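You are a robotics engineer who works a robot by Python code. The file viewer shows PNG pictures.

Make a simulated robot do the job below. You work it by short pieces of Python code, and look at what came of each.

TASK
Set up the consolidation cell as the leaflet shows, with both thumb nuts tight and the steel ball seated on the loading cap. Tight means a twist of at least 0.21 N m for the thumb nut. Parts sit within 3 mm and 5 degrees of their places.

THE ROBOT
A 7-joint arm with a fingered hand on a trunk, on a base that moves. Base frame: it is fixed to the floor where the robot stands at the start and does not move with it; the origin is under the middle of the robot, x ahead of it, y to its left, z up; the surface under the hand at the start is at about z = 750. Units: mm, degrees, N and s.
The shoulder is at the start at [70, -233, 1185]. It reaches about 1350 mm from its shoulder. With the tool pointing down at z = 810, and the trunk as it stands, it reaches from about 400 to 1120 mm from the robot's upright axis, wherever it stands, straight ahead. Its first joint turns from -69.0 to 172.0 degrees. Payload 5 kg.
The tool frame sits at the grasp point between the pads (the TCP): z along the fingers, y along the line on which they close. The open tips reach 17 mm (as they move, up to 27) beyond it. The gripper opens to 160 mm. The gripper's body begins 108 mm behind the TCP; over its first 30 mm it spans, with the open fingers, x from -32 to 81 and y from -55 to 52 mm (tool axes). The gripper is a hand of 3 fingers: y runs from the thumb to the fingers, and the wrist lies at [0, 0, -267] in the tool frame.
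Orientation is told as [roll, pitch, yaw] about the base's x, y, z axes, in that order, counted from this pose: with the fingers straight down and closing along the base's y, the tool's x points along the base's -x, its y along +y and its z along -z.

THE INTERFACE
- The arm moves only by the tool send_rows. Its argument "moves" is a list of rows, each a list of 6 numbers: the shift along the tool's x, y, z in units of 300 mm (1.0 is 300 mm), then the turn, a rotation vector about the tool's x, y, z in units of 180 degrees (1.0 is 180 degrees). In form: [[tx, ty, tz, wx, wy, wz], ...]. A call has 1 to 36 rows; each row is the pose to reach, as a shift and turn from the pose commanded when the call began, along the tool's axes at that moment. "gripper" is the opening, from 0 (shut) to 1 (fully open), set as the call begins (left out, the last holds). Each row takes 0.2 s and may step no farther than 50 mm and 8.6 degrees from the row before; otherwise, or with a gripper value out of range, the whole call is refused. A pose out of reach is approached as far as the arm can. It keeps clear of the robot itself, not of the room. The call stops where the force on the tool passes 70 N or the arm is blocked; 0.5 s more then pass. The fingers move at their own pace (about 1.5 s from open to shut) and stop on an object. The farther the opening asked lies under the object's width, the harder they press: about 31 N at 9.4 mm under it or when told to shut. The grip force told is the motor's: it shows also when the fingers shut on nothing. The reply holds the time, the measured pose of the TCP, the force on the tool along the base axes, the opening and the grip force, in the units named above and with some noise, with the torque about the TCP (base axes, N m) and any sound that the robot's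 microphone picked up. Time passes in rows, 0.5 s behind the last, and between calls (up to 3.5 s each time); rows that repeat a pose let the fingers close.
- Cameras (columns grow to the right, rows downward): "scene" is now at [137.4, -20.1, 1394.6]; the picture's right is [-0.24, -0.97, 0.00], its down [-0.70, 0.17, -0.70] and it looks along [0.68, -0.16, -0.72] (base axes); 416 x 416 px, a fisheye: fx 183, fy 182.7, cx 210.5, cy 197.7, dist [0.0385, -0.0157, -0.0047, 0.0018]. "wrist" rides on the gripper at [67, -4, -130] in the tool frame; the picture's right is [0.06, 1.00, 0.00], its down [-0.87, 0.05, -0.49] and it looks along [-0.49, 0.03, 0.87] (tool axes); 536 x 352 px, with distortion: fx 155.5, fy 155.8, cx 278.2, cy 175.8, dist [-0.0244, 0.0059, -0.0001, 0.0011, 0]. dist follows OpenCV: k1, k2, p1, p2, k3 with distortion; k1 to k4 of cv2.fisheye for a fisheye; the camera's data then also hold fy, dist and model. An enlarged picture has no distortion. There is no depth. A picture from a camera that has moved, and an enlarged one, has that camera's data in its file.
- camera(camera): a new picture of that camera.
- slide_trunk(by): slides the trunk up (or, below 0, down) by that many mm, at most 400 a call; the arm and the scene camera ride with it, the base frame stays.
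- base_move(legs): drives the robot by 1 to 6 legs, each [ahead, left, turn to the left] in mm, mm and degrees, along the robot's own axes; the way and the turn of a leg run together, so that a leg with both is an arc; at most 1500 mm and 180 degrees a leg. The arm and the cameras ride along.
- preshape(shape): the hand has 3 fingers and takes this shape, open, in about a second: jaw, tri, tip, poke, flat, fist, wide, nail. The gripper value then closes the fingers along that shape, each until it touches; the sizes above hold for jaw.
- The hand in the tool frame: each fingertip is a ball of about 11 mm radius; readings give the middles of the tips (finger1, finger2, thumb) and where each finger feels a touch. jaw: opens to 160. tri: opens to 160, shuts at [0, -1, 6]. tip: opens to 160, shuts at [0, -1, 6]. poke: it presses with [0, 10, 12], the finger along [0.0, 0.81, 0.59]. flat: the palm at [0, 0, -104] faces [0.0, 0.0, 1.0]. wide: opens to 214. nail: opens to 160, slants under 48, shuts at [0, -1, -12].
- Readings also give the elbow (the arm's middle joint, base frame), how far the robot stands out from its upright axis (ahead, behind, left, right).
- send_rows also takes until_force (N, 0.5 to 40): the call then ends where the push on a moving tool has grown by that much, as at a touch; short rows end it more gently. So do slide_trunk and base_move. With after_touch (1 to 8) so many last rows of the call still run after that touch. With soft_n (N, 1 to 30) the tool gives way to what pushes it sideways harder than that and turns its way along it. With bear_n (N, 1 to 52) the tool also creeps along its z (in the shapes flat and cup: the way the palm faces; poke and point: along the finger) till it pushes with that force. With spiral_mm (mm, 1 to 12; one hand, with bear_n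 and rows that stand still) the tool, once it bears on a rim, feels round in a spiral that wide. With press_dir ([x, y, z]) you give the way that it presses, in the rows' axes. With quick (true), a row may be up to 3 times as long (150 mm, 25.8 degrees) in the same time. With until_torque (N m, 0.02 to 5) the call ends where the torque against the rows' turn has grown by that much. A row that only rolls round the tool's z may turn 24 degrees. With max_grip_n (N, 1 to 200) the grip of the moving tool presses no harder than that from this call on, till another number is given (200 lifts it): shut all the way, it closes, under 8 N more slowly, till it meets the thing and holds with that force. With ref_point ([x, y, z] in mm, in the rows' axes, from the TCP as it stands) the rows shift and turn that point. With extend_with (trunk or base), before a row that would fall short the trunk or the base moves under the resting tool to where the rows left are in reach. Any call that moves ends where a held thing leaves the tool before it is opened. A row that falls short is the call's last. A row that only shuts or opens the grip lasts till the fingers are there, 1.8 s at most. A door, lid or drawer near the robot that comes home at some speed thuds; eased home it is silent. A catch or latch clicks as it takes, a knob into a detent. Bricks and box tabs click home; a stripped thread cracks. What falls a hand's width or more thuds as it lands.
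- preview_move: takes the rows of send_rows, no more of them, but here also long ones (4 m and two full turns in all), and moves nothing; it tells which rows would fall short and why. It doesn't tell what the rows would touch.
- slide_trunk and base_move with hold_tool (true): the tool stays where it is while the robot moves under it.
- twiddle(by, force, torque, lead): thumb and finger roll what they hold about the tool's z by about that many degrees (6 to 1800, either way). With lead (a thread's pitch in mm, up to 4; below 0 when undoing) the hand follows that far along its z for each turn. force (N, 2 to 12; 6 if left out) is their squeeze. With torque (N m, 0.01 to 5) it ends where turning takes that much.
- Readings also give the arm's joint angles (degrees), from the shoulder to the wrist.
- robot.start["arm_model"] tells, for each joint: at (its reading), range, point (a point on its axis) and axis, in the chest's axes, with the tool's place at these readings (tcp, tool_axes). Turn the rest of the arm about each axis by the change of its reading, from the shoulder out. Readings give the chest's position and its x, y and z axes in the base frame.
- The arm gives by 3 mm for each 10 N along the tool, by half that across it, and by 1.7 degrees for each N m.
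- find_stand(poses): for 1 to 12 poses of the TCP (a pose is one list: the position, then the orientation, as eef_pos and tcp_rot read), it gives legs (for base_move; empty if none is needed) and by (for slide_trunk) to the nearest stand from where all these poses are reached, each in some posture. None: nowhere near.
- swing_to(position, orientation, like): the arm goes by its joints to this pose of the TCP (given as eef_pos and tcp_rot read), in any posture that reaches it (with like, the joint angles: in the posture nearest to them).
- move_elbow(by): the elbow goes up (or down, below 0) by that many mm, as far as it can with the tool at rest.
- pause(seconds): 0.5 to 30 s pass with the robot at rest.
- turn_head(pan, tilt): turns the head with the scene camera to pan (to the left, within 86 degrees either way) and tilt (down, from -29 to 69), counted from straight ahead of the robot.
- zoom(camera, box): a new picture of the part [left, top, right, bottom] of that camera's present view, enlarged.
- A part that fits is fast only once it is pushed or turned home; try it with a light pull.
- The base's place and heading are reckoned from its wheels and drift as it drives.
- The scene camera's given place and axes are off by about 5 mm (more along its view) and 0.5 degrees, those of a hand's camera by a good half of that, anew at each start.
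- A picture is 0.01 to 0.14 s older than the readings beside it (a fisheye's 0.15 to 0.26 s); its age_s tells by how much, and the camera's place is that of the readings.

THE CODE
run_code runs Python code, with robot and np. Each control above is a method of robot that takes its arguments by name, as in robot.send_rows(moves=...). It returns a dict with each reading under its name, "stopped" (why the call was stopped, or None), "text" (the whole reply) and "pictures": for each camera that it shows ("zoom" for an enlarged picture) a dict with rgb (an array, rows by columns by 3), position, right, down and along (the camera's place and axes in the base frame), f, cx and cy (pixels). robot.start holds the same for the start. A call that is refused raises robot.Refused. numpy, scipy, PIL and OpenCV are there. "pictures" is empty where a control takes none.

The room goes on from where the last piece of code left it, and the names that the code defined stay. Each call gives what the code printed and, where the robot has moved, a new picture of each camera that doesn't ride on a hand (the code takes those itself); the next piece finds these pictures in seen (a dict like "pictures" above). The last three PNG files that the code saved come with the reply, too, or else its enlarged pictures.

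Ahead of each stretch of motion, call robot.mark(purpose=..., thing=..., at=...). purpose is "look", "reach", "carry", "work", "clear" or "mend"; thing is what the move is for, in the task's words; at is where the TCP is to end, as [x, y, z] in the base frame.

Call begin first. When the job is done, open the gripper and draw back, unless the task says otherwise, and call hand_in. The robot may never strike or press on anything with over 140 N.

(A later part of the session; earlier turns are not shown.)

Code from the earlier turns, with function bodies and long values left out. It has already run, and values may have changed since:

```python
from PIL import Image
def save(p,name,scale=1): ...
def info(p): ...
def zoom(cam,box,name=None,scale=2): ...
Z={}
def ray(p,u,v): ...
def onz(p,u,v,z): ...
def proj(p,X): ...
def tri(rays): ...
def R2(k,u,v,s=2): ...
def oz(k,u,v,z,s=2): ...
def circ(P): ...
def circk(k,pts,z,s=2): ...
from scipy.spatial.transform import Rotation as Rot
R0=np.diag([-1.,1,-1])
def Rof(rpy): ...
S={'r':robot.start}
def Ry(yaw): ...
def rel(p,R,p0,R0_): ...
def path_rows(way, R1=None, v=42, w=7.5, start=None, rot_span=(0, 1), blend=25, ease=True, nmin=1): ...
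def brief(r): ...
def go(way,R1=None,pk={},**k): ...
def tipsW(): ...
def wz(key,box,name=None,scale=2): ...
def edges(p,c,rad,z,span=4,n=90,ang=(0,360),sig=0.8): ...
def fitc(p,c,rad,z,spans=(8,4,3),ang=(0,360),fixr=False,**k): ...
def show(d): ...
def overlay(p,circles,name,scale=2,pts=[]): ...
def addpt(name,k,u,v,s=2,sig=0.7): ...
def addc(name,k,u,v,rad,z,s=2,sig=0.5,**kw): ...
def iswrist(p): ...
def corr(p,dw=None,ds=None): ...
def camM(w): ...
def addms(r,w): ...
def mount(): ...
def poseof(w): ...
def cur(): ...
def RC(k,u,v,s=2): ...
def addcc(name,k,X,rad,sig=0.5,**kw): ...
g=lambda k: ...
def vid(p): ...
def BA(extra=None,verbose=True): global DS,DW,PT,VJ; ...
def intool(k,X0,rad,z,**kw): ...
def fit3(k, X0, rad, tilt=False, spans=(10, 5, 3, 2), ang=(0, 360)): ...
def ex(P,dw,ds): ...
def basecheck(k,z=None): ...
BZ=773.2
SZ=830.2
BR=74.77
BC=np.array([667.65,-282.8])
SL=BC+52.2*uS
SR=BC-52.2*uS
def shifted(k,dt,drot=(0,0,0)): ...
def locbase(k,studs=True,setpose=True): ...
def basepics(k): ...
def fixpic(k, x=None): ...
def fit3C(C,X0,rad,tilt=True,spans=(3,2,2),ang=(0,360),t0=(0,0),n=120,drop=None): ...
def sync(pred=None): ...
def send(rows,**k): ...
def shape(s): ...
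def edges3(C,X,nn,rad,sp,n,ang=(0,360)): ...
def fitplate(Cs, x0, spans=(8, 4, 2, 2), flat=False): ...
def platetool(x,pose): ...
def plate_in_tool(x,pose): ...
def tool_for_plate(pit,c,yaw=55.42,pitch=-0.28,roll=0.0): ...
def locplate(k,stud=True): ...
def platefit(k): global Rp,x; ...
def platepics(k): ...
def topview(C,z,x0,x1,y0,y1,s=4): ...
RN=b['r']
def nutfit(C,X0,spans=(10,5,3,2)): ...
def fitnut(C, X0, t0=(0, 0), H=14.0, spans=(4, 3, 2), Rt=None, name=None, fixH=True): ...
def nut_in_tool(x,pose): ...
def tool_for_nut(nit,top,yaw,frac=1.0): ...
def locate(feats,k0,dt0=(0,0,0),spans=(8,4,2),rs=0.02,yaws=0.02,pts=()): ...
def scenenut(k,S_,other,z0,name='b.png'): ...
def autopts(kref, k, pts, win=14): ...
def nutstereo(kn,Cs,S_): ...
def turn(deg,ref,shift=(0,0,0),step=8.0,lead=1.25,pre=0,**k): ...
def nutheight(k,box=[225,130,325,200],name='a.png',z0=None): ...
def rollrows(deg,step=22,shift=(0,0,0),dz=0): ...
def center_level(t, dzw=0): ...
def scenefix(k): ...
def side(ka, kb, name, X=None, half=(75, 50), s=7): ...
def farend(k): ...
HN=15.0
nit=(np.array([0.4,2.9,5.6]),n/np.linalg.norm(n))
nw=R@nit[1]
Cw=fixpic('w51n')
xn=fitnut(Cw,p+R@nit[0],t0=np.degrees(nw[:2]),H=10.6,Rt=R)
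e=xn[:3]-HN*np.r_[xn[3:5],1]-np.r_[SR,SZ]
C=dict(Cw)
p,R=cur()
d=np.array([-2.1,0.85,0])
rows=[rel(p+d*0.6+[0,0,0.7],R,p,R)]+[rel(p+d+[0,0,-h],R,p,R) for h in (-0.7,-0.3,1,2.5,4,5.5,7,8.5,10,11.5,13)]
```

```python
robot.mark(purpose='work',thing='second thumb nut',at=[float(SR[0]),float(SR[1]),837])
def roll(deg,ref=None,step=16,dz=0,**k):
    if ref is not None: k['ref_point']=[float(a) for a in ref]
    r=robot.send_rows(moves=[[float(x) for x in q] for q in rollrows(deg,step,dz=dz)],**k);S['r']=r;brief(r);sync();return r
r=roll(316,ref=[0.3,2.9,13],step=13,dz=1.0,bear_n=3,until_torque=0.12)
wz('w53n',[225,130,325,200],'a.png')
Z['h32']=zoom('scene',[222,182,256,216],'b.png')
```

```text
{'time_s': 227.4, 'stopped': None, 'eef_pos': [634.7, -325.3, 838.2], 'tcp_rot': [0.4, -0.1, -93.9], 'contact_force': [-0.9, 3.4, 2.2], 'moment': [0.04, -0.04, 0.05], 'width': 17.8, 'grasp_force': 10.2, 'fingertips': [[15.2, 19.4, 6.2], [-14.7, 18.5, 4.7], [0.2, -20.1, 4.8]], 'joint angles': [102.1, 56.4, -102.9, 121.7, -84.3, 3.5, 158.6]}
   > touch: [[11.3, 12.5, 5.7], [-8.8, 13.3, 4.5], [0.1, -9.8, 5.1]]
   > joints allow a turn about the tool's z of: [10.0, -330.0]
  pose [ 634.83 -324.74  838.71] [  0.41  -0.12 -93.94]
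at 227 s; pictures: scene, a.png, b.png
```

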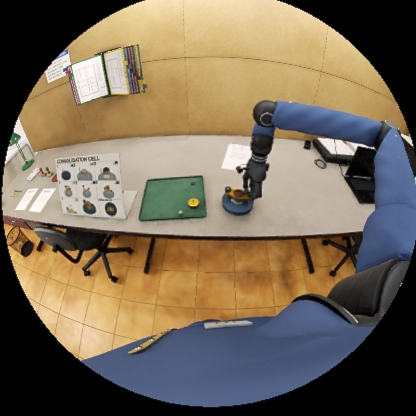

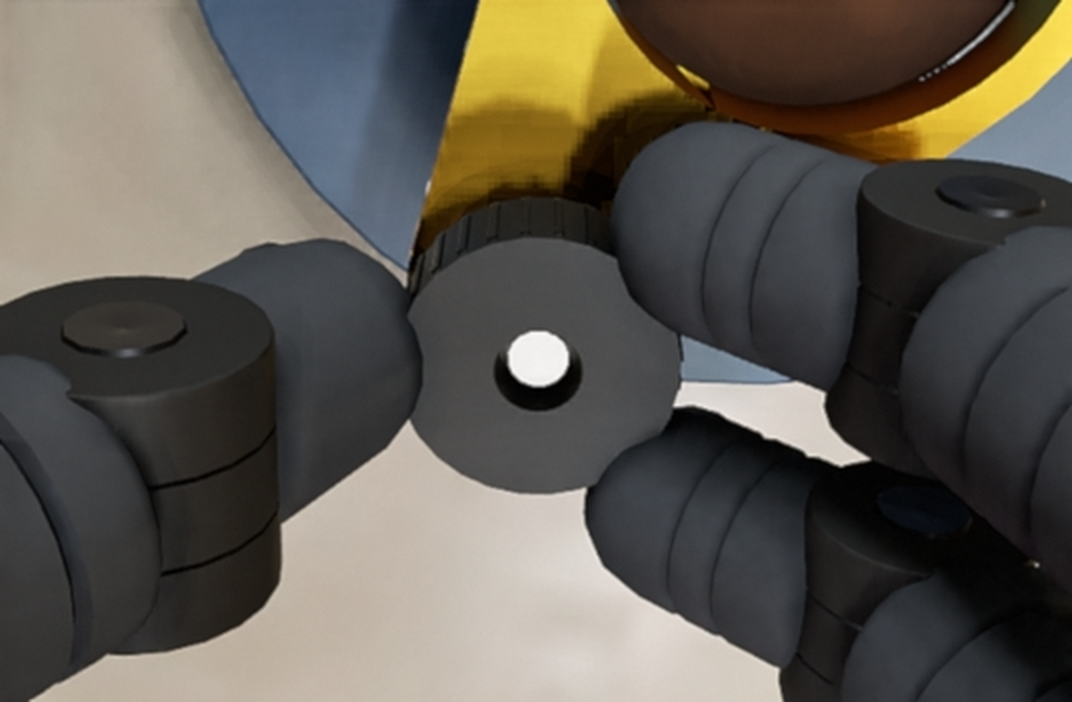

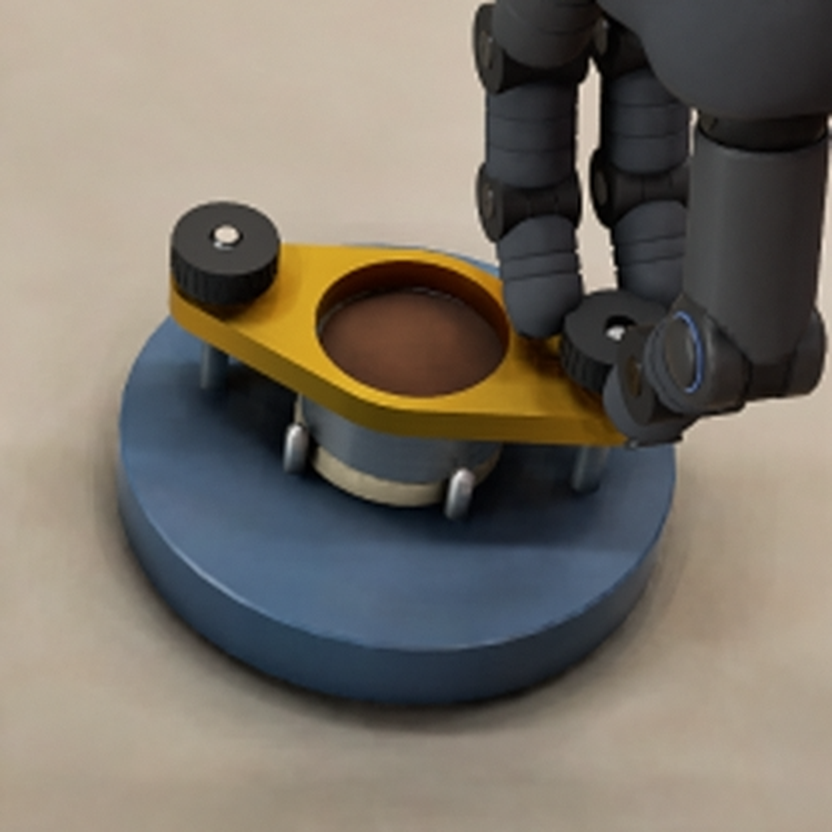

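```python
import io,contextlib
def nutin(z0=6.3,name=None):
    wz('wn',[225,130,325,200],name);C=corr(Z['wn']);p,R=poseof(Z['wn'])
    with contextlib.redirect_stdout(io.StringIO()):
        xo,E=fit3C(C,p+R@np.array([0.3,1.0,z0]),RN,tilt=False,spans=(18,10,5,3,2))
    # stud top: the bright blob in the nut's middle
    im=np.asarray(C['rgb']).astype(float).mean(2);c=proj(C,xo[:3]);yy,xx=np.mgrid[:im.shape[0],:im.shape[1]];m=(np.hypot(xx-c[0],yy-c[1])<27)
    b=m&(im>0.75*im[m].max());v=yy[b].mean()-c[1]
    t=R.T@(xo[:3]-p);print('  nut in tool',t,'stud blob px',round(float(v),1),int(b.sum()));return t,v
def stroke(back,fwd,tq,grip=12,step=15,zmin=836.5,recenter=True):
    t,v=nutin();p,R=cur()
    X=p+R@t;yaw=Rot.from_matrix(R@R0).as_euler('xyz',degrees=True)[2];Rg=Ry(yaw)
    zt=max(zmin+0.5,p[2]-(t[2]-6.0));tp=np.array([X[0],X[1],zt])-Rg[:,1]*0.5
    first=rel(tp,Rg,p,R) if recenter else [0]*6
    send([first],gripper=0.19)
    roll(-back,step=23.5)
    t,v=nutin();p,R=cur();dz=np.clip(t[2]-6.0,-1,max(0,p[2]-zmin-0.5))
    send([[0.6*t[0]/300,0.6*(t[1]-0.8)/300,dz/300,0,0,0]]*2,gripper=0.0,max_grip_n=grip)
    t,v=nutin();p,R=cur()
    r=roll(fwd,ref=[t[0]-0.3,t[1],10],step=step,dz=float(np.clip(p[2]-zmin,0,1.25*fwd/360)),until_torque=tq)
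    return r
r=stroke(315,315,0.08)
nutin(name='a.png')
```

```text
nut in tool [1.11 2.66 4.45] stud blob px -6.6 634
{'time_s': 228.0, 'stopped': None, 'eef_pos': [635.8, -326.0, 839.3], 'tcp_rot': [0.2, -0.1, -94.1], 'contact_force': [-1.4, 0.4, 0.7], 'moment': [-0.01, 0.02, 0.02], 'width': 21.1, 'grasp_force': 0.1, 'fingertips': [[15.0, 20.4, 5.0], [-15.5, 19.8, 6.4], [0.0, -23.5, 6.3]], 'joint angles': [103.7, 56.1, -104.9, 121.3, -83.2, 4.1, 158.6]}
   > touch: [-, -, [0.1, -11.5, 6.1]]
   > joints allow a turn about the tool's z of: [10.0, -330.0]
  pose [ 636.55 -324.85  839.83] [  0.25  -0.1  -94.13]
{'time_s': 231.6, 'stopped': None, 'eef_pos': [638.9, -325.4, 840.1], 'tcp_rot': [0.1, 0.0, -138.9], 'contact_force': [-0.1, 0.8, -0.3], 'moment': [-0.01, -0.01, -0.02], 'width': 31.6, 'grasp_force': 0.1, 'fingertips': [[14.5, 24.3, 6.2], [-14.9, 25.7, 5.9], [-0.3, -27.9, 5.3]], 'joint angles': [111.5, 54.2, -115.8, 121.5, -76.9, 5.9, -156.0]}
   > joints allow a turn about the tool's z of: [330.0, -10.0]
  pose [ 638.26 -324.33  839.6 ] [   0.12   -0.03 -138.9 ]
  nut in tool [ 0.54 -0.42  4.62] stud blob px -9.4 398
{'time_s': 232.5, 'stopped': None, 'eef_pos': [636.7, -324.4, 841.9], 'tcp_rot': [0.1, -0.2, -139.2], 'contact_force': [0.9, -0.2, 0.5], 'moment': [0.03, 0.02, 0.0], 'width': 17.1, 'grasp_force': 7.3, 'fingertips': [[15.2, 18.8, 7.4], [-15.1, 17.9, 6.9], [-0.4, -23.1, 5.0]], 'joint angles': [113.6, 53.6, -118.6, 121.8, -75.3, 6.5, -155.3]}
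   > touch: [[7.5, 12.9, 7.3], [-8.7, 10.3, 7.0], [0.0, -13.3, 4.5]]
   > joints allow a turn about the tool's z of: [330.0, -10.0]
  pose [ 636.85 -323.5   841.49] [   0.09   -0.16 -139.13]
  nut in tool [1.02 1.15 6.24] stud blob px -10.4 325
{'time_s': 237.2, 'stopped': None, 'eef_pos': [636.3, -326.5, 838.0], 'tcp_rot': [0.1, -0.3, -93.9], 'contact_force': [-4.1, 2.1, 0.8], 'moment': [0.03, 0.05, 0.02], 'width': 17.2, 'grasp_force': 11.9, 'fingertips': [[15.0, 18.2, 5.5], [-15.1, 16.8, 6.0], [-0.1, -20.4, 5.4]], 'joint angles': [115.4, 53.2, -121.0, 121.9, -73.9, 6.8, 159.6]}
   > touch: [[9.3, 12.5, 6.2], [-9.7, 10.7, 5.7], [-1.2, -12.3, 4.8]]
   > joints allow a turn about the tool's z of: [10.0, -330.0]
  pose [ 636.21 -325.26  838.67] [  0.06  -0.3  -93.91]
  nut in tool [1.23 1.06 5.15] stud blob px -4.2 638
at 237 s; pictures: scene, a.png
```

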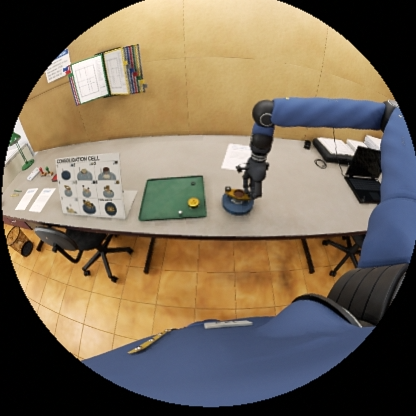

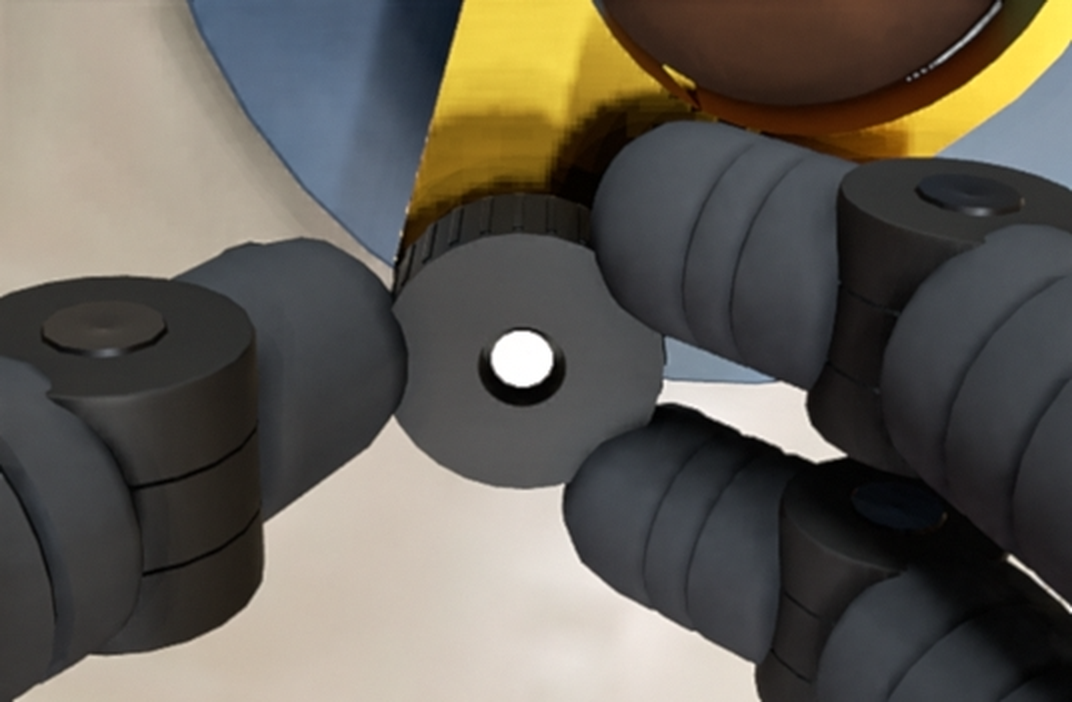

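```python
def stroke(back,fwd,tq,grip=12,step=15,zmin=836.5,zt=5.8):
    t,v=nutin();p,R=cur()
    send([[0]*6],gripper=0.19)
    dz=float(np.clip(t[2]-zt,-1,max(0,p[2]-zmin-0.6)))
    rows=rollrows(-back,23.5,shift=[0.7*(t[0]-0.7),0.7*(t[1]-0.8),dz])
    send(rows)
    send([[0]*6],gripper=0.0,max_grip_n=grip)
    t,v=nutin();p,R=cur()
    return roll(fwd,ref=[t[0]-0.5,t[1],10],step=step,dz=float(np.clip(p[2]-zmin,0,1.25*fwd/360)),until_torque=tq)
for i in range(2):
    r=stroke(315,315,0.08)
    if r['stopped']: break
nutin(name='a.png')
Z['h33']=zoom('scene',[222,182,256,216],'b.png')
```

```text
nut in tool [1.19 1.05 5.24] stud blob px -4.2 631
{'time_s': 239.2, 'stopped': None, 'eef_pos': [636.5, -326.3, 837.5], 'tcp_rot': [0.0, -0.2, -94.0], 'contact_force': [0.2, -0.2, 1.0], 'moment': [-0.02, 0.01, 0.01], 'width': 29.8, 'grasp_force': 0.1, 'fingertips': [[14.7, 24.5, 5.9], [-15.2, 25.6, 5.7], [0.1, -26.1, 4.8]], 'joint angles': [115.3, 53.2, -120.9, 121.9, -73.9, 7.0, 159.6]}
   > mean force: [-0.93, -0.15, 0.38]
   > joints allow a turn about the tool's z of: [10.0, -330.0]
  pose [ 636.67 -325.27  838.07] [ -0.01  -0.17 -93.95]
{'time_s': 242.8, 'stopped': None, 'eef_pos': [637.4, -326.8, 840.3], 'tcp_rot': [-0.1, -0.1, -138.6], 'contact_force': [-0.5, 0.8, 1.1], 'moment': [0.0, -0.01, -0.02], 'width': 29.7, 'grasp_force': 0.0, 'fingertips': [[14.9, 26.0, 6.2], [-15.2, 25.6, 5.7], [0.1, -26.1, 4.8]], 'joint angles': [126.2, 47.9, -137.1, 122.4, -62.3, 10.0, -154.2]}
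   > joints allow a turn about the tool's z of: [330.0, -20.0]
  pose [ 637.08 -325.86  839.53] [  -0.12   -0.03 -138.61]
{'time_s': 244.1, 'stopped': None, 'eef_pos': [636.3, -326.7, 839.7], 'tcp_rot': [-0.1, 0.0, -138.9], 'contact_force': [1.2, -0.3, -0.3], 'moment': [-0.01, 0.0, 0.0], 'width': 16.9, 'grasp_force': 8.7, 'fingertips': [[15.1, 17.2, 7.6], [-14.9, 15.6, 6.8], [0.1, -24.1, 4.9]], 'joint angles': [126.2, 47.8, -137.1, 122.4, -62.3, 10.0, -154.1]}
   > mean force: [0.24, -0.01, 0.21]
   > touch: [[10.1, 9.3, 7.5], [-8.4, 10.5, 7.3], [1.1, -13.7, 5.1]]
   > joints allow a turn about the tool's z of: [330.0, -20.0]
  pose [ 637.05 -325.83  839.59] [  -0.06   -0.01 -138.79]
  nut in tool [ 1.08 -0.85  6.07] stud blob px -4.7 565
{'time_s': 248.7, 'stopped': None, 'eef_pos': [637.7, -325.9, 838.5], 'tcp_rot': [0.2, -0.1, -94.0], 'contact_force': [3.0, -3.0, -0.7], 'moment': [-0.01, -0.01, 0.03], 'width': 15.4, 'grasp_force': 11.8, 'fingertips': [[14.7, 15.8, 5.9], [-14.8, 15.1, 6.0], [-0.7, -23.3, 5.6]], 'joint angles': [115.3, 53.4, -120.6, 121.9, -74.0, 6.8, 159.6]}
   > touch: [[9.5, 10.1, 6.3], [-9.1, 9.8, 5.5], [0.8, -13.4, 5.6]]
   > joints allow a turn about the tool's z of: [10.0, -330.0]
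  pose [ 637.87 -325.46  838.53] [  0.21  -0.07 -94.  ]
  nut in tool [ 1.35 -0.7   6.33] stud blob px -1.7 631
{'time_s': 250.1, 'stopped': None, 'eef_pos': [638.4, -324.8, 839.9], 'tcp_rot': [0.2, 0.2, -93.7], 'contact_force': [0.3, 0.5, 0.3], 'moment': [0.0, 0.0, -0.03], 'width': 29.8, 'grasp_force': 0.1, 'fingertips': [[14.9, 26.1, 6.8], [-14.8, 25.8, 6.7], [0.0, -27.0, 5.3]], 'joint angles': [115.3, 53.3, -120.6, 121.8, -73.9, 7.0, 159.3]}
   > mean force: [0.36, -1.33, -0.67]
   > joints allow a turn about the tool's z of: [10.0, -330.0]
  pose [ 638.14 -324.53  839.46] [  0.16   0.13 -93.71]
{'time_s': 253.5, 'stopped': None, 'eef_pos': [637.9, -324.7, 839.9], 'tcp_rot': [0.4, 0.3, -138.6], 'contact_force': [-0.6, 0.6, -0.5], 'moment': [0.0, 0.02, 0.01], 'width': 29.7, 'grasp_force': 0.0, 'fingertips': [[14.9, 26.1, 6.8], [-14.8, 25.8, 6.7], [0.0, -27.0, 5.3]], 'joint angles': [125.9, 47.9, -136.7, 122.6, -62.4, 9.3, -153.9]}
   > joints allow a turn about the tool's z of: [330.0, -20.0]
  pose [ 637.52 -324.37  839.57] [   0.3     0.3  -138.64]
{'time_s': 254.9, 'stopped': None, 'eef_pos': [637.3, -323.4, 838.0], 'tcp_rot': [0.2, 0.3, -138.9], 'contact_force': [0.3, 1.8, 0.0], 'moment': [-0.01, -0.03, -0.03], 'width': 18.2, 'grasp_force': 11.7, 'fingertips': [[15.2, 17.3, 6.6], [-15.6, 17.4, 6.6], [-0.6, -21.9, 5.3]], 'joint angles': [125.8, 47.9, -136.7, 122.7, -62.3, 9.3, -153.5]}
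   > mean force: [-0.08, 0.83, 0.19]
   > touch: [[9.0, 12.2, 6.7], [-9.9, 11.4, 5.9], [-1.1, -12.2, 5.1]]
   > joints allow a turn about the tool's z of: [330.0, -20.0]
  pose [ 637.32 -323.68  838.93] [   0.23    0.28 -138.86]
  nut in tool [0.26 1.15 6.06] stud blob px -1.7 616
{'time_s': 259.6, 'stopped': None, 'eef_pos': [635.3, -324.8, 837.4], 'tcp_rot': [-0.1, -0.2, -93.7], 'contact_force': [-0.7, 3.9, 0.7], 'moment': [0.03, 0.02, 0.03], 'width': 16.9, 'grasp_force': 11.7, 'fingertips': [[15.2, 17.3, 6.6], [-15.6, 17.4, 6.6], [-0.6, -21.9, 5.3]], 'joint angles': [115.2, 53.2, -120.7, 122.0, -74.0, 6.9, 159.6]}
   > touch: [[9.0, 13.2, 5.5], [-9.6, 11.4, 5.6], [-1.2, -12.2, 4.9]]
   > joints allow a turn about the tool's z of: [10.0, -330.0]
  pose [ 635.29 -324.23  837.77] [ -0.05  -0.17 -93.78]
  nut in tool [0.4  1.46 5.55] stud blob px 0.6 644
at 260 s; pictures: scene, a.png, b.png
```

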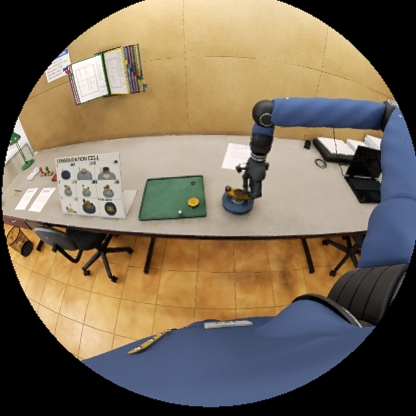

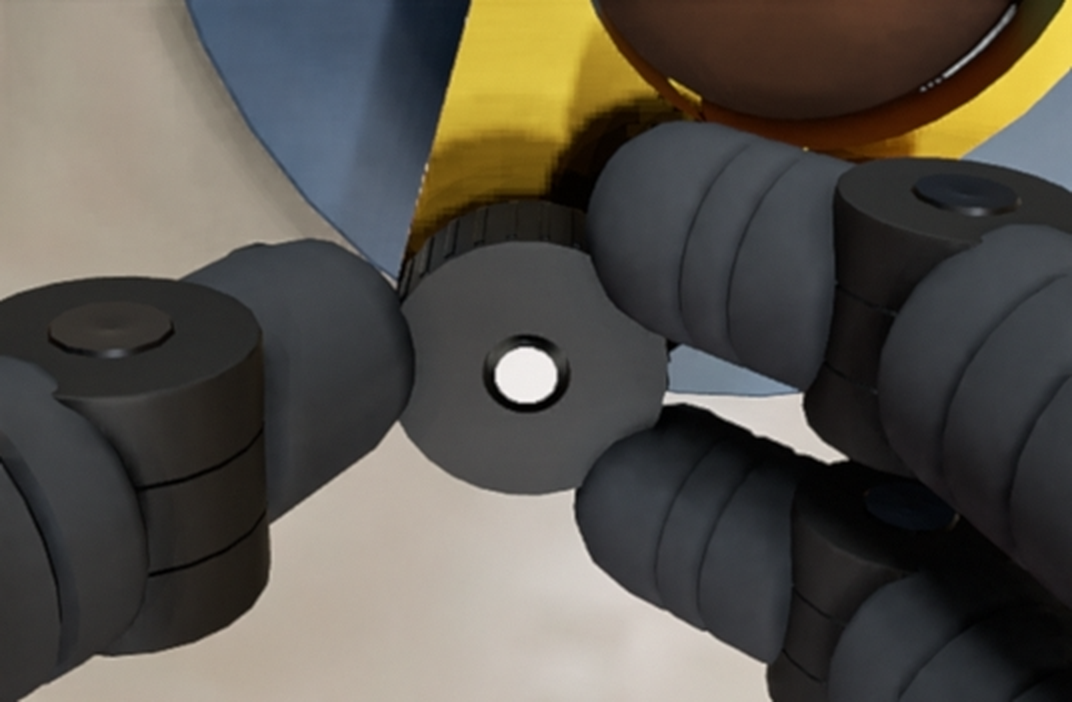

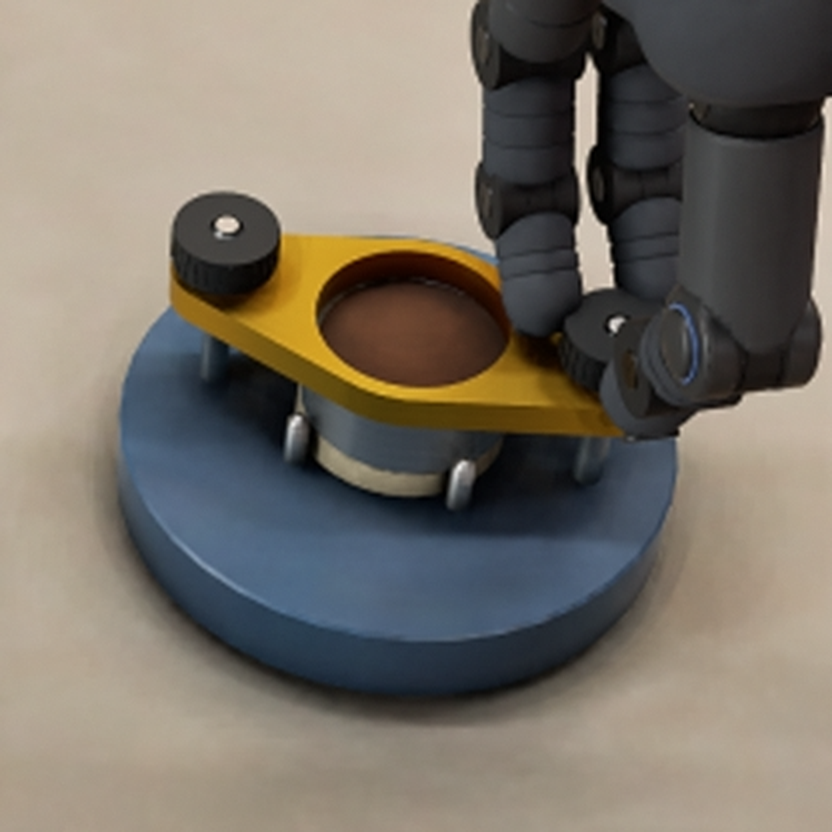

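```python
r=stroke(315,315,0.10,grip=22,step=10,zmin=836.6)
nutin(name='a.png')
Z['h34']=zoom('scene',[222,182,256,216],'b.png')
```

```text
nut in tool [0.42 1.48 5.51] stud blob px 0.6 644
{'time_s': 261.6, 'stopped': None, 'eef_pos': [635.4, -324.5, 836.9], 'tcp_rot': [-0.1, -0.1, -93.7], 'contact_force': [0.1, 0.4, 0.1], 'moment': [0.0, 0.0, 0.0], 'width': 30.9, 'grasp_force': 0.0, 'fingertips': [[13.7, 26.0, 6.4], [-14.7, 26.4, 5.8], [0.3, -26.8, 5.1]], 'joint angles': [115.2, 53.1, -120.7, 121.9, -74.0, 7.0, 159.6]}
   > mean force: [-0.25, 0.1, 0.6]
   > joints allow a turn about the tool's z of: [10.0, -330.0]
  pose [ 635.36 -324.03  837.42] [ -0.08  -0.1  -93.77]
{'time_s': 265.0, 'stopped': None, 'eef_pos': [637.4, -326.3, 837.9], 'tcp_rot': [0.3, 0.1, -138.9], 'contact_force': [-0.7, -0.9, 0.0], 'moment': [-0.04, 0.02, 0.01], 'width': 30.9, 'grasp_force': 0.1, 'fingertips': [[13.7, 26.0, 6.4], [-14.7, 26.4, 5.8], [0.3, -26.8, 5.1]], 'joint angles': [125.9, 47.9, -136.7, 122.6, -62.6, 9.4, -153.8]}
   > joints allow a turn about the tool's z of: [330.0, -20.0]
  pose [ 636.37 -325.17  837.71] [   0.26    0.08 -138.79]
{'time_s': 266.3, 'stopped': None, 'eef_pos': [637.4, -326.2, 838.1], 'tcp_rot': [0.2, 0.1, -138.9], 'contact_force': [-1.3, 0.9, 0.1], 'moment': [-0.05, -0.02, -0.01], 'width': 19.0, 'grasp_force': 15.1, 'fingertips': [[15.4, 16.3, 6.1], [-14.5, 16.4, 6.1], [-0.1, -22.4, 4.0]], 'joint angles': [125.9, 48.0, -136.7, 122.6, -62.6, 9.5, -153.8]}
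   > mean force: [0.15, -0.08, -0.01]
   > touch: [[10.4, 11.0, 6.3], [-8.6, 11.5, 5.4], [0.9, -13.2, 3.9]]
   > joints allow a turn about the tool's z of: [330.0, -20.0]
  pose [ 636.56 -325.42  837.81] [   0.17    0.08 -138.82]
  nut in tool [ 1.52 -0.11  6.44] stud blob px 0.7 633
{'time_s': 273.2, 'stopped': None, 'eef_pos': [637.2, -326.5, 837.6], 'tcp_rot': [-0.1, -0.2, -94.1], 'contact_force': [-0.9, -2.2, 0.4], 'moment': [-0.02, 0.0, 0.09], 'width': 16.9, 'grasp_force': 21.8, 'fingertips': [[15.4, 16.3, 6.1], [-14.6, 14.6, 6.5], [-0.1, -22.4, 4.0]], 'joint angles': [114.1, 53.5, -119.6, 121.6, -74.6, 6.6, 159.5]}
   > touch: [[10.3, 11.4, 6.5], [-8.8, 9.5, 5.6], [0.7, -13.4, 5.1]]
   > joints allow a turn about the tool's z of: [10.0, -330.0]
  pose [ 637.07 -325.78  837.25] [ -0.09  -0.15 -94.13]
  nut in tool [1.86 0.23 6.21] stud blob px 3.0 659
at 273 s; pictures: scene, a.png, b.png
```

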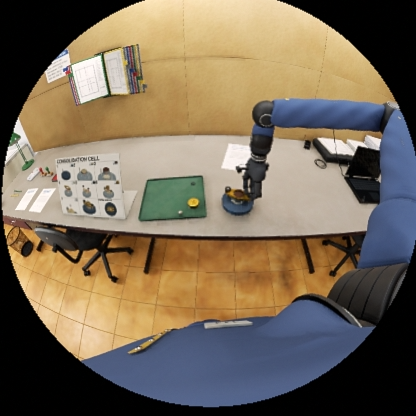

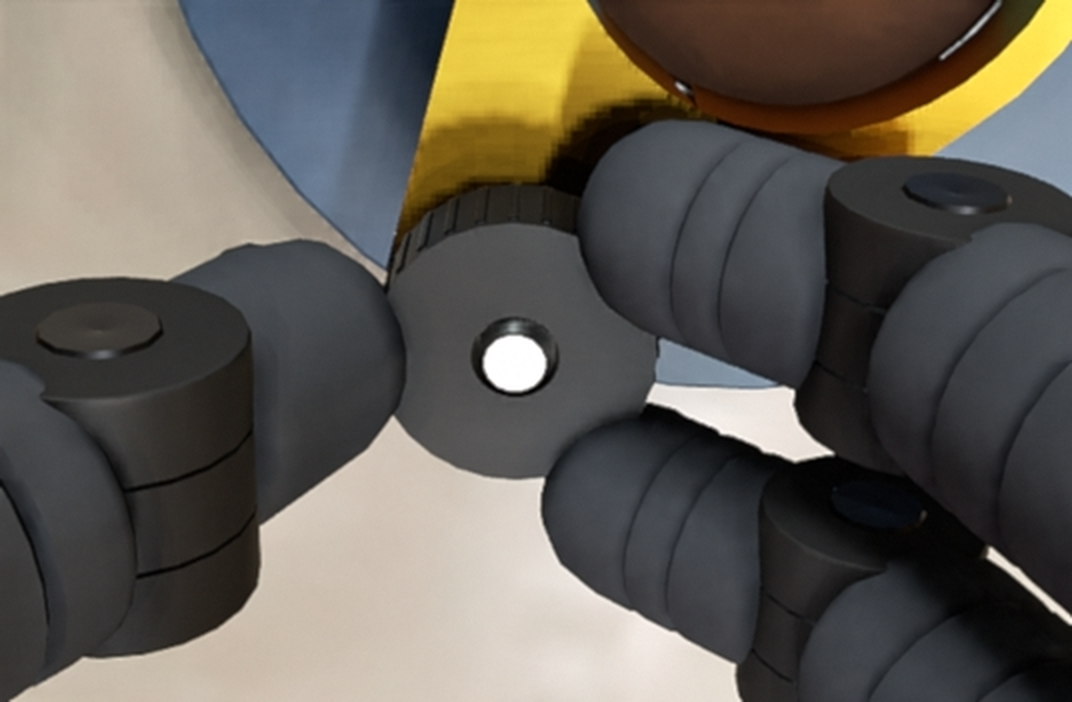

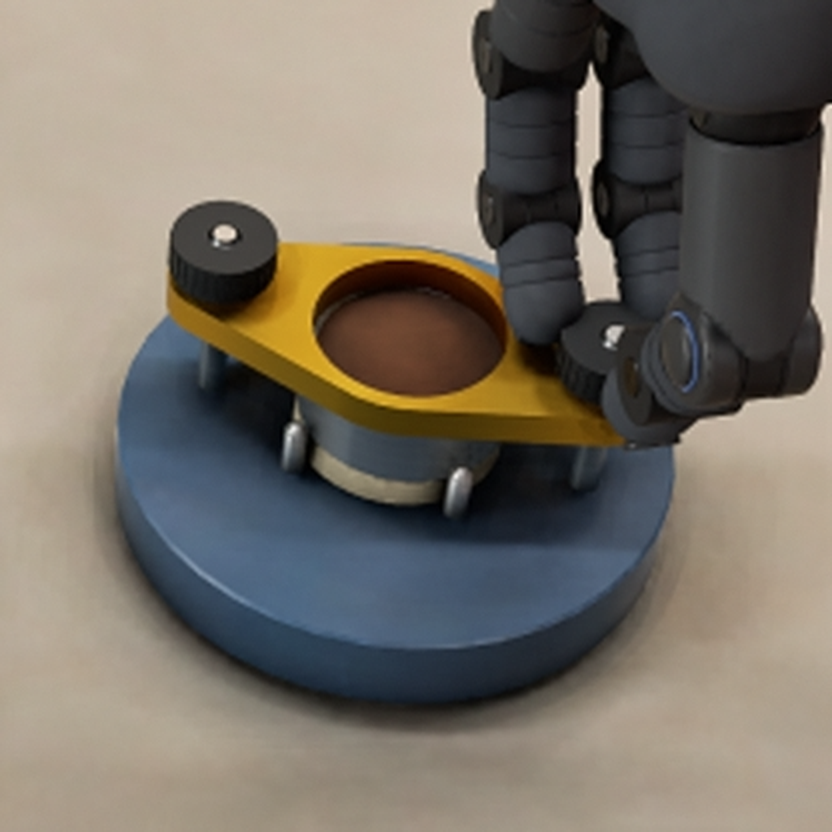

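```python
t,v=nutin();p,R=cur()
send([[0]*6],gripper=0.19)
send(rollrows(-170,23.5,shift=[0.6*(t[0]-0.7),0.6*(t[1]-0.8),0.3]))
send([[0]*6],gripper=0.0,max_grip_n=30)
t,v=nutin()
r=roll(144,ref=[t[0]-0.5,t[1],10],step=4,dz=0,until_torque=0.27)
nutin(name='a.png')
Z['h35']=zoom('scene',[222,182,256,216],'b.png')
```

```text
nut in tool [1.85 0.23 6.25] stud blob px 3.0 654
{'time_s': 274.4, 'stopped': None, 'eef_pos': [637.5, -325.3, 835.8], 'tcp_rot': [-0.2, -0.1, -93.9], 'contact_force': [-0.1, -1.4, -0.3], 'moment': [-0.01, -0.02, 0.02], 'width': 31.5, 'grasp_force': 0.2, 'fingertips': [[14.8, 25.2, 6.3], [-15.4, 26.4, 6.1], [0.2, -27.1, 5.1]], 'joint angles': [114.1, 53.5, -119.5, 121.6, -74.6, 6.6, 159.3]}
   > mean force: [-0.25, -1.4, -0.16]
   > joints allow a turn about the tool's z of: [10.0, -330.0]
  pose [ 637.53 -324.94  836.73] [ -0.18  -0.09 -93.87]
{'time_s': 276.5, 'stopped': None, 'eef_pos': [637.2, -324.2, 835.4], 'tcp_rot': [-0.4, 0.1, 76.5], 'contact_force': [0.0, 0.6, 0.1], 'moment': [-0.02, -0.02, 0.01], 'width': 31.0, 'grasp_force': 0.1, 'fingertips': [[14.8, 25.2, 6.3], [-15.4, 26.4, 6.1], [0.2, -27.1, 5.1]], 'joint angles': [120.3, 51.1, -128.3, 122.3, -68.8, 7.8, -9.9]}
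   > joints allow a turn about the tool's z of: [180.0, -160.0]
  pose [ 637.16 -324.18  836.  ] [-0.41  0.12 76.43]
{'time_s': 277.8, 'stopped': None, 'eef_pos': [637.0, -324.2, 835.8], 'tcp_rot': [0.0, 0.1, 76.1], 'contact_force': [-2.1, 0.1, -0.3], 'moment': [0.01, 0.01, 0.02], 'width': 21.6, 'grasp_force': 16.7, 'fingertips': [[14.8, 17.4, 6.6], [-14.7, 16.7, 6.2], [0.9, -26.1, 4.6]], 'joint angles': [120.3, 51.0, -128.2, 122.1, -68.9, 8.1, -9.7]}
   > mean force: [0.03, -0.29, 0.25]
   > touch: [[8.0, 11.0, 5.5], [-8.9, 9.0, 6.0], [-1.4, -15.3, 4.8]]
   > joints allow a turn about the tool's z of: [180.0, -160.0]
  pose [ 637.03 -324.15  836.13] [-0.1   0.12 76.07]
  nut in tool [ 0.94 -1.32  5.43] stud blob px 3.2 654
{'time_s': 285.2, 'stopped': 'stopped in row 24: the torque grew by the amount asked; the commanded pose is now the measured one', 'eef_pos': [636.8, -325.3, 835.6], 'tcp_rot': [-0.2, -0.1, -14.5], 'contact_force': [-0.7, 0.8, 0.2], 'moment': [0.08, 0.0, 0.2], 'width': 18.9, 'grasp_force': 29.6, 'fingertips': [[15.3, 12.3, 4.9], [-14.7, 14.6, 5.1], [-0.1, -21.8, 3.9]], 'joint angles': [117.5, 52.2, -124.0, 121.9, -71.9, 7.7, 80.5]}
   > touch: [[9.0, 9.4, 3.9], [-10.8, 9.3, 5.1], [-1.1, -13.9, 3.8]]
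   > joints allow a turn about the tool's z of: [90.0, -250.0]
   > stopped in row 24: the torque grew by the amount asked; the commanded pose is now the measured one
  pose [ 636.71 -324.87  835.64] [ -0.21  -0.02 -14.45]
  nut in tool [ 0.   -1.12  4.81] stud blob px 3.5 652
at 285 s; pictures: scene, a.png, b.png
```

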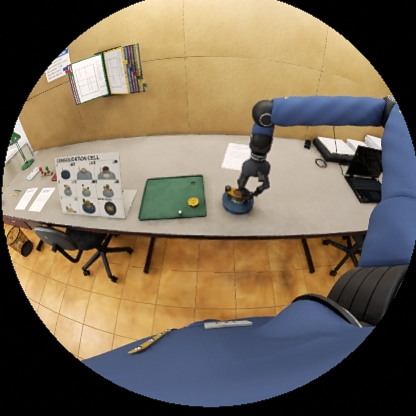

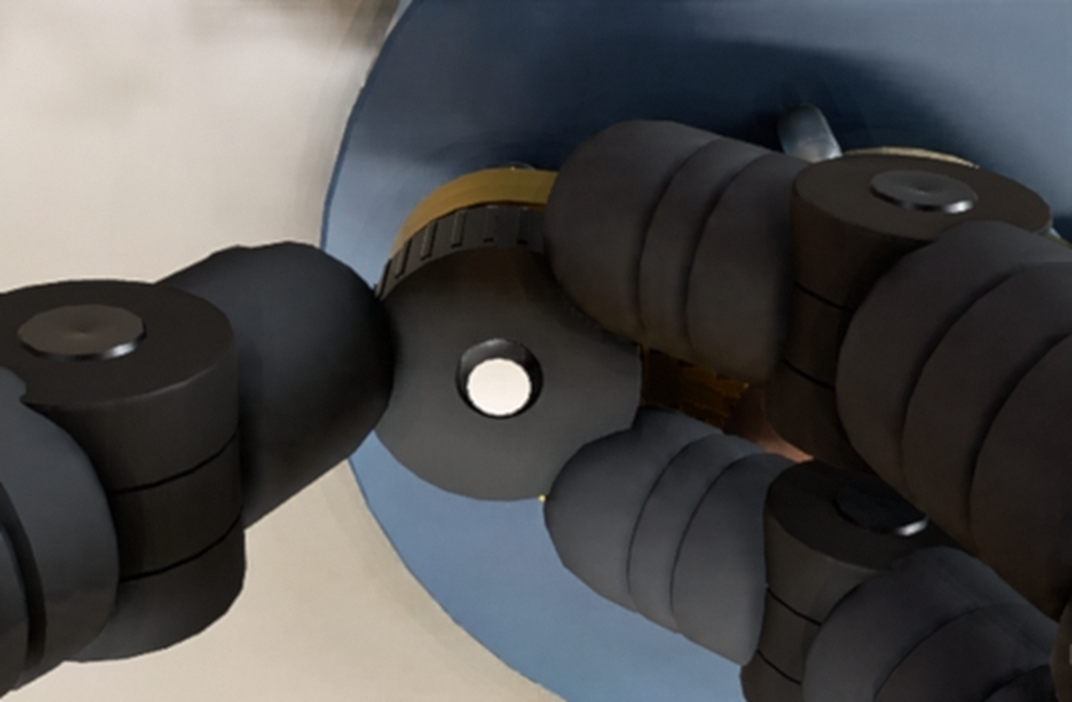

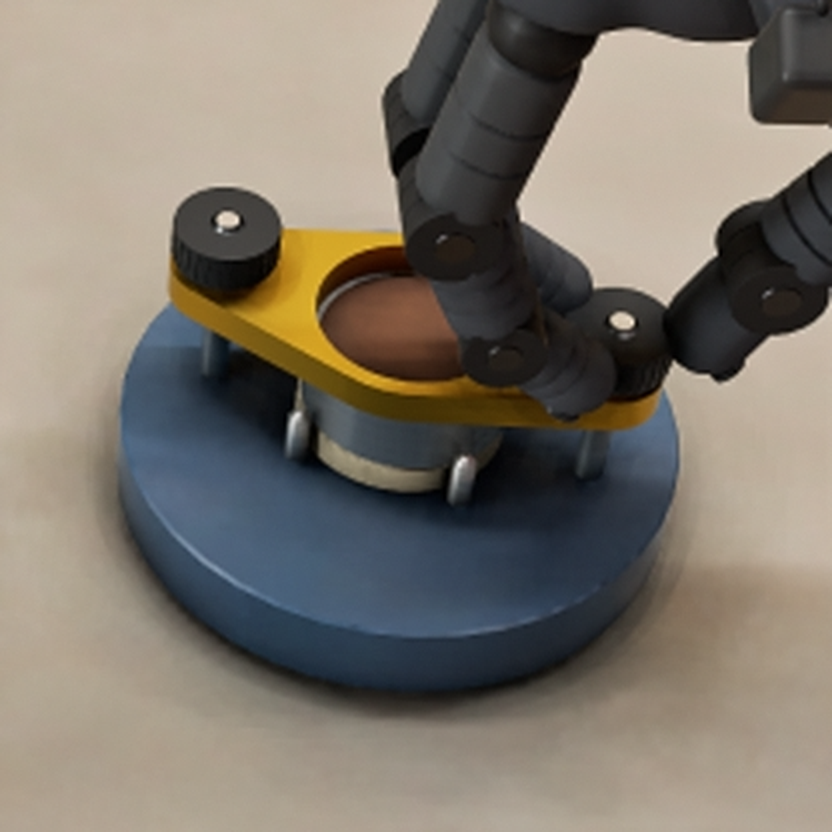

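```python
rows=[[0,0,-0.6/300,0,0,a/180] for a in (3,6,9,12,15,18,21,24)]
r=robot.send_rows(moves=rows,ref_point=[0,-1.0,10],until_torque=0.16);S['r']=r;brief(r);sync()
nutin(name='a.png')
print(show(fitc(corr(zoom('scene',[218,182,258,222],'b.png')),BC,75,BZ,spans=(5,3,2),n=180)))
```

```text
{'time_s': 286.4, 'stopped': 'stopped in row 4: the torque grew by the amount asked; the commanded pose is now the measured one', 'eef_pos': [636.4, -325.3, 835.5], 'tcp_rot': [-0.1, 0.0, -21.5], 'contact_force': [-1.6, 1.8, 0.6], 'moment': [0.07, -0.05, 0.23], 'width': 18.9, 'grasp_force': 30.3, 'fingertips': [[15.3, 12.3, 4.9], [-15.0, 15.2, 5.6], [-0.1, -21.8, 3.9]], 'joint angles': [116.9, 52.6, -123.1, 121.9, -72.4, 7.5, 87.3]}
   > touch: [[9.3, 8.8, 5.2], [-11.5, 9.1, 6.2], [-0.5, -14.2, 3.8]]
   > joints allow a turn about the tool's z of: [80.0, -260.0]
   > stopped in row 4: the torque grew by the amount asked; the commanded pose is now the measured one
  pose [ 636.69 -324.9   835.34] [ -0.06  -0.05 -21.51]
  nut in tool [ 0.06 -0.95  4.06] stud blob px 4.0 655
{'c': array([ 667.29, -282.57]), 'r': 75.03, 'z': 773.2, 'med': 0.099, 'n': 152}
at 286 s; pictures: scene, a.png, b.png
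```

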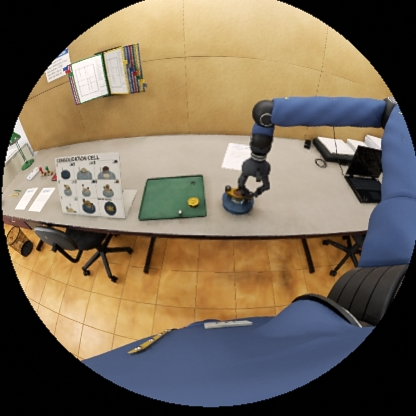

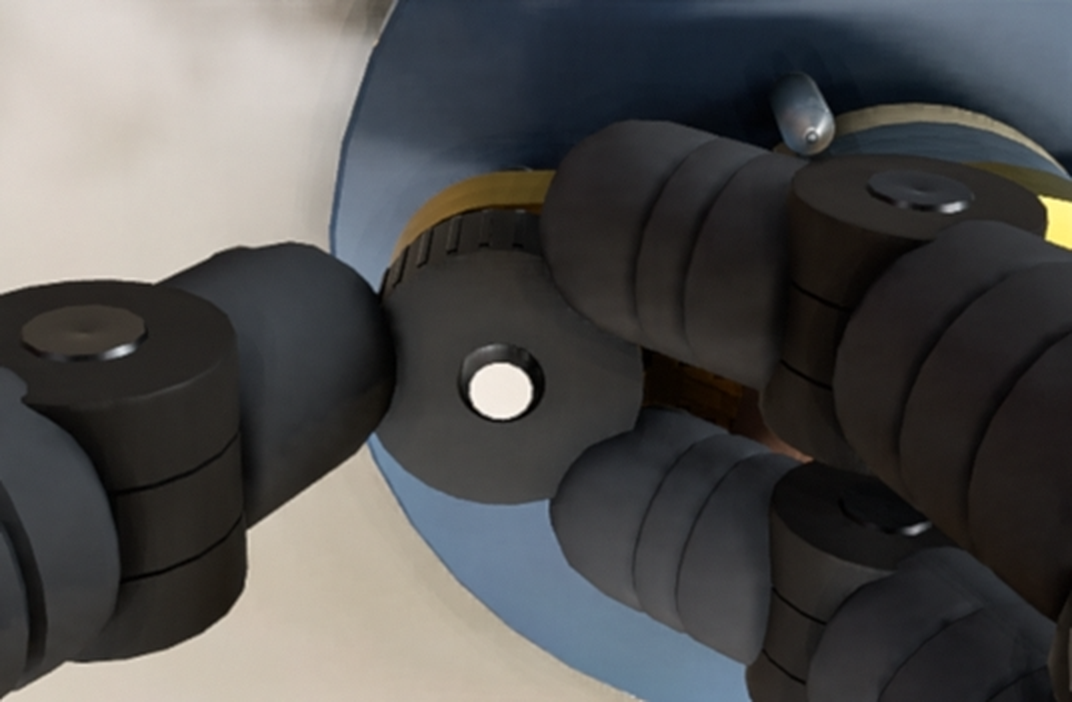

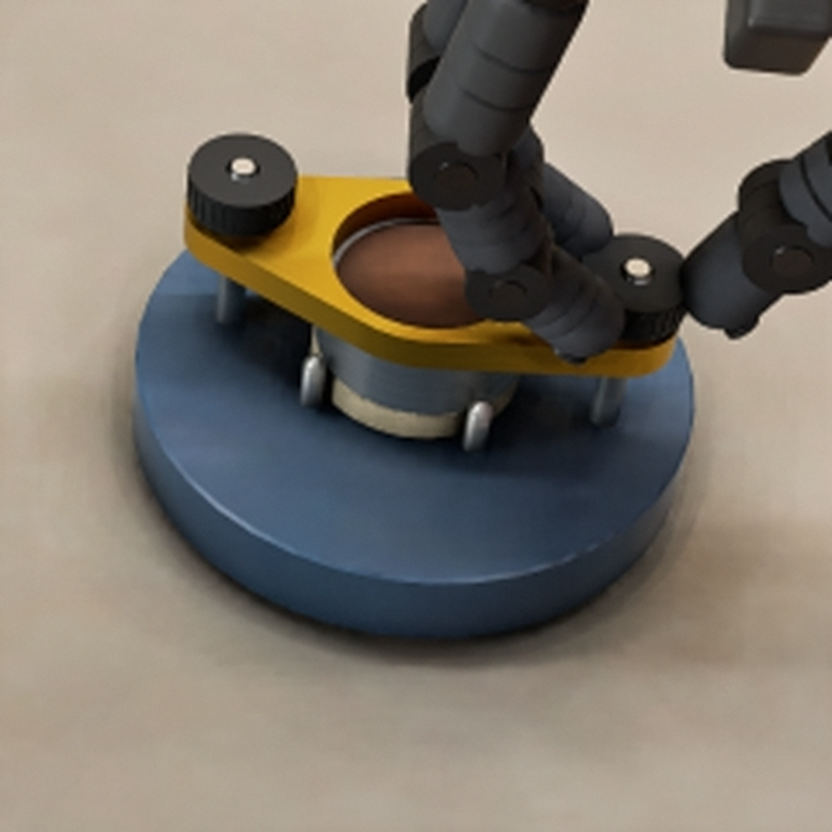

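```python
robot.mark(purpose='clear',thing='second thumb nut',at=[float(SR[0]),float(SR[1]),860])
send([[0]*6],gripper=0.2)
p,R=cur();Rg=Ry(100);tgt=np.r_[SL,857]-0.8*Rg[:,1]
robot.mark(purpose='reach',thing='first thumb nut',at=[float(tgt[0]),float(tgt[1]),837])
r=go([[p[0],p[1],868],[tgt[0],tgt[1],868],tgt],Rg,pk=dict(blend=14,v=22,w=8.3,rot_span=(0.08,0.97)))
wz('w60',[225,120,325,200],'a.png');C=corr(Z['w60']);p,R=poseof(Z['w60'])
a=fitc(C,SL,RN,829.4,spans=(20,10,4,2));print(show(a));t=R.T@(np.r_[a['c'],829.4]-p);print(t)
```

```text
{'time_s': 287.7, 'stopped': None, 'eef_pos': [636.5, -325.3, 836.1], 'tcp_rot': [-0.1, 0.0, -21.9], 'contact_force': [0.7, 1.1, 0.0], 'moment': [0.04, -0.05, 0.0], 'width': 31.6, 'grasp_force': 0.1, 'fingertips': [[15.6, 26.6, 6.7], [-14.6, 27.9, 7.1], [0.3, -27.8, 4.5]], 'joint angles': [116.9, 52.5, -123.0, 121.9, -72.5, 7.5, 87.8]}
   > mean force: [-1.06, 0.96, 0.88]
   > touch: [[12.0, 26.0, 19.5], [-20.8, 26.8, 19.2], -]
   > joints allow a turn about the tool's z of: [80.0, -260.0]
  pose [ 636.81 -324.73  835.74] [ -0.08   0.04 -21.91]
{'time_s': 292.4, 'stopped': None, 'eef_pos': [698.1, -241.7, 854.8], 'tcp_rot': [0.0, 0.0, 99.8], 'contact_force': [0.1, -0.3, -0.5], 'moment': [0.01, 0.02, -0.01], 'width': 30.7, 'grasp_force': 0.0, 'fingertips': [[15.6, 26.6, 6.7], [-15.8, 26.5, 7.0], [0.3, -27.8, 4.5]], 'joint angles': [119.3, 40.0, -125.9, 115.0, -66.5, 13.1, -29.0]}
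   > joints allow a turn about the tool's z of: [200.0, -140.0]
  pose [ 698.39 -241.18  855.81] [ 0.    0.05 99.76]
{'c': array([ 698.08, -240.38]), 'r': 14.02, 'z': 829.4, 'med': 0.039, 'n': 84}
[-1.95  0.61 26.24]
at 292 s; pictures: scene, a.png
```

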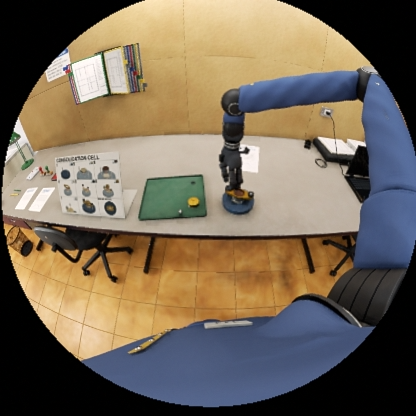

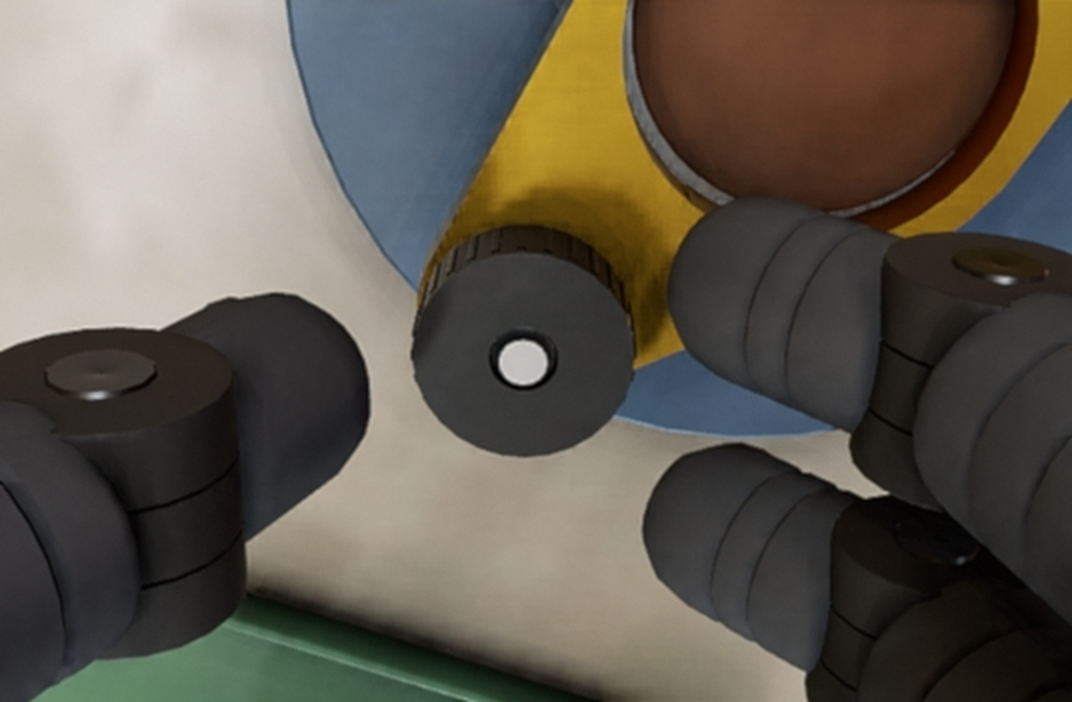

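```python
send([[-1.8/300,-0.1/300,h/300,0,0,0] for h in (3,9,15,18.8)])
t,v=nutin(name='b.png')
robot.mark(purpose='work',thing='first thumb nut',at=[float(SL[0]),float(SL[1]),837])
send([[0.6*(t[0]-0.6)/300,0.6*(t[1]-0.8)/300,float(np.clip(t[2]-6.0,-1,1))/300,0,0,0]]*2,gripper=0.0,max_grip_n=30)
t,v=nutin()
r=roll(180,ref=[t[0]-0.5,t[1],10],step=5,dz=0,until_torque=0.29)
nutin(name='a.png')
Z['h36']=zoom('scene',[216,180,256,220],'c.png')
```

```text
{'time_s': 293.7, 'stopped': None, 'eef_pos': [698.8, -237.9, 837.1], 'tcp_rot': [-0.1, 0.0, 99.7], 'contact_force': [-1.1, 0.1, 0.5], 'moment': [0.02, 0.01, 0.02], 'width': 30.7, 'grasp_force': 0.1, 'fingertips': [[15.6, 26.6, 6.7], [-15.8, 26.5, 7.0], [0.3, -27.8, 4.5]], 'joint angles': [118.0, 39.4, -126.7, 114.8, -65.1, 11.7, -28.6]}
   > joints allow a turn about the tool's z of: [200.0, -140.0]
  pose [ 698.76 -238.13  836.77] [-0.03  0.04 99.65]
  nut in tool [1.96 1.2  6.14] stud blob px 2.5 642
{'time_s': 295.0, 'stopped': None, 'eef_pos': [699.2, -238.2, 837.0], 'tcp_rot': [0.0, 0.0, 99.6], 'contact_force': [1.4, 1.0, -0.6], 'moment': [0.0, 0.0, -0.08], 'width': 16.5, 'grasp_force': 30.0, 'fingertips': [[15.1, 17.3, 5.7], [-15.1, 17.5, 5.8], [-0.3, -19.3, 4.3]], 'joint angles': [118.0, 39.5, -126.8, 114.8, -65.1, 11.7, -28.6]}
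   > touch: [[10.9, 11.8, 6.1], [-9.3, 11.5, 5.5], [-0.2, -11.0, 5.6]]
   > joints allow a turn about the tool's z of: [200.0, -140.0]
  pose [ 699.2  -238.22  836.54] [ 0.01  0.04 99.57]
  nut in tool [1.44 1.57 6.42] stud blob px 2.8 638
{'time_s': 299.5, 'stopped': 'stopped in row 13: the torque grew by the amount asked; the commanded pose is now the measured one', 'eef_pos': [698.0, -242.1, 836.7], 'tcp_rot': [-0.1, 0.1, 42.2], 'contact_force': [0.6, -1.9, 1.3], 'moment': [-0.04, 0.03, 0.17], 'width': 16.4, 'grasp_force': 30.4, 'fingertips': [[15.1, 17.3, 5.7], [-15.1, 16.2, 5.9], [-0.3, -19.3, 4.3]], 'joint angles': [115.2, 41.0, -122.3, 114.4, -68.9, 10.6, 27.9]}
   > touch: [[10.2, 11.7, 5.8], [-8.8, 10.6, 5.9], [0.4, -11.0, 4.6]]
   > joints allow a turn about the tool's z of: [140.0, -200.0]
   > stopped in row 13: the torque grew by the amount asked; the commanded pose is now the measured one
  pose [ 698.66 -240.86  836.4 ] [-0.11  0.13 42.16]
  nut in tool [1.78 1.92 6.  ] stud blob px 3.1 659
at 300 s; pictures: scene, b.png, a.png, c.png
```

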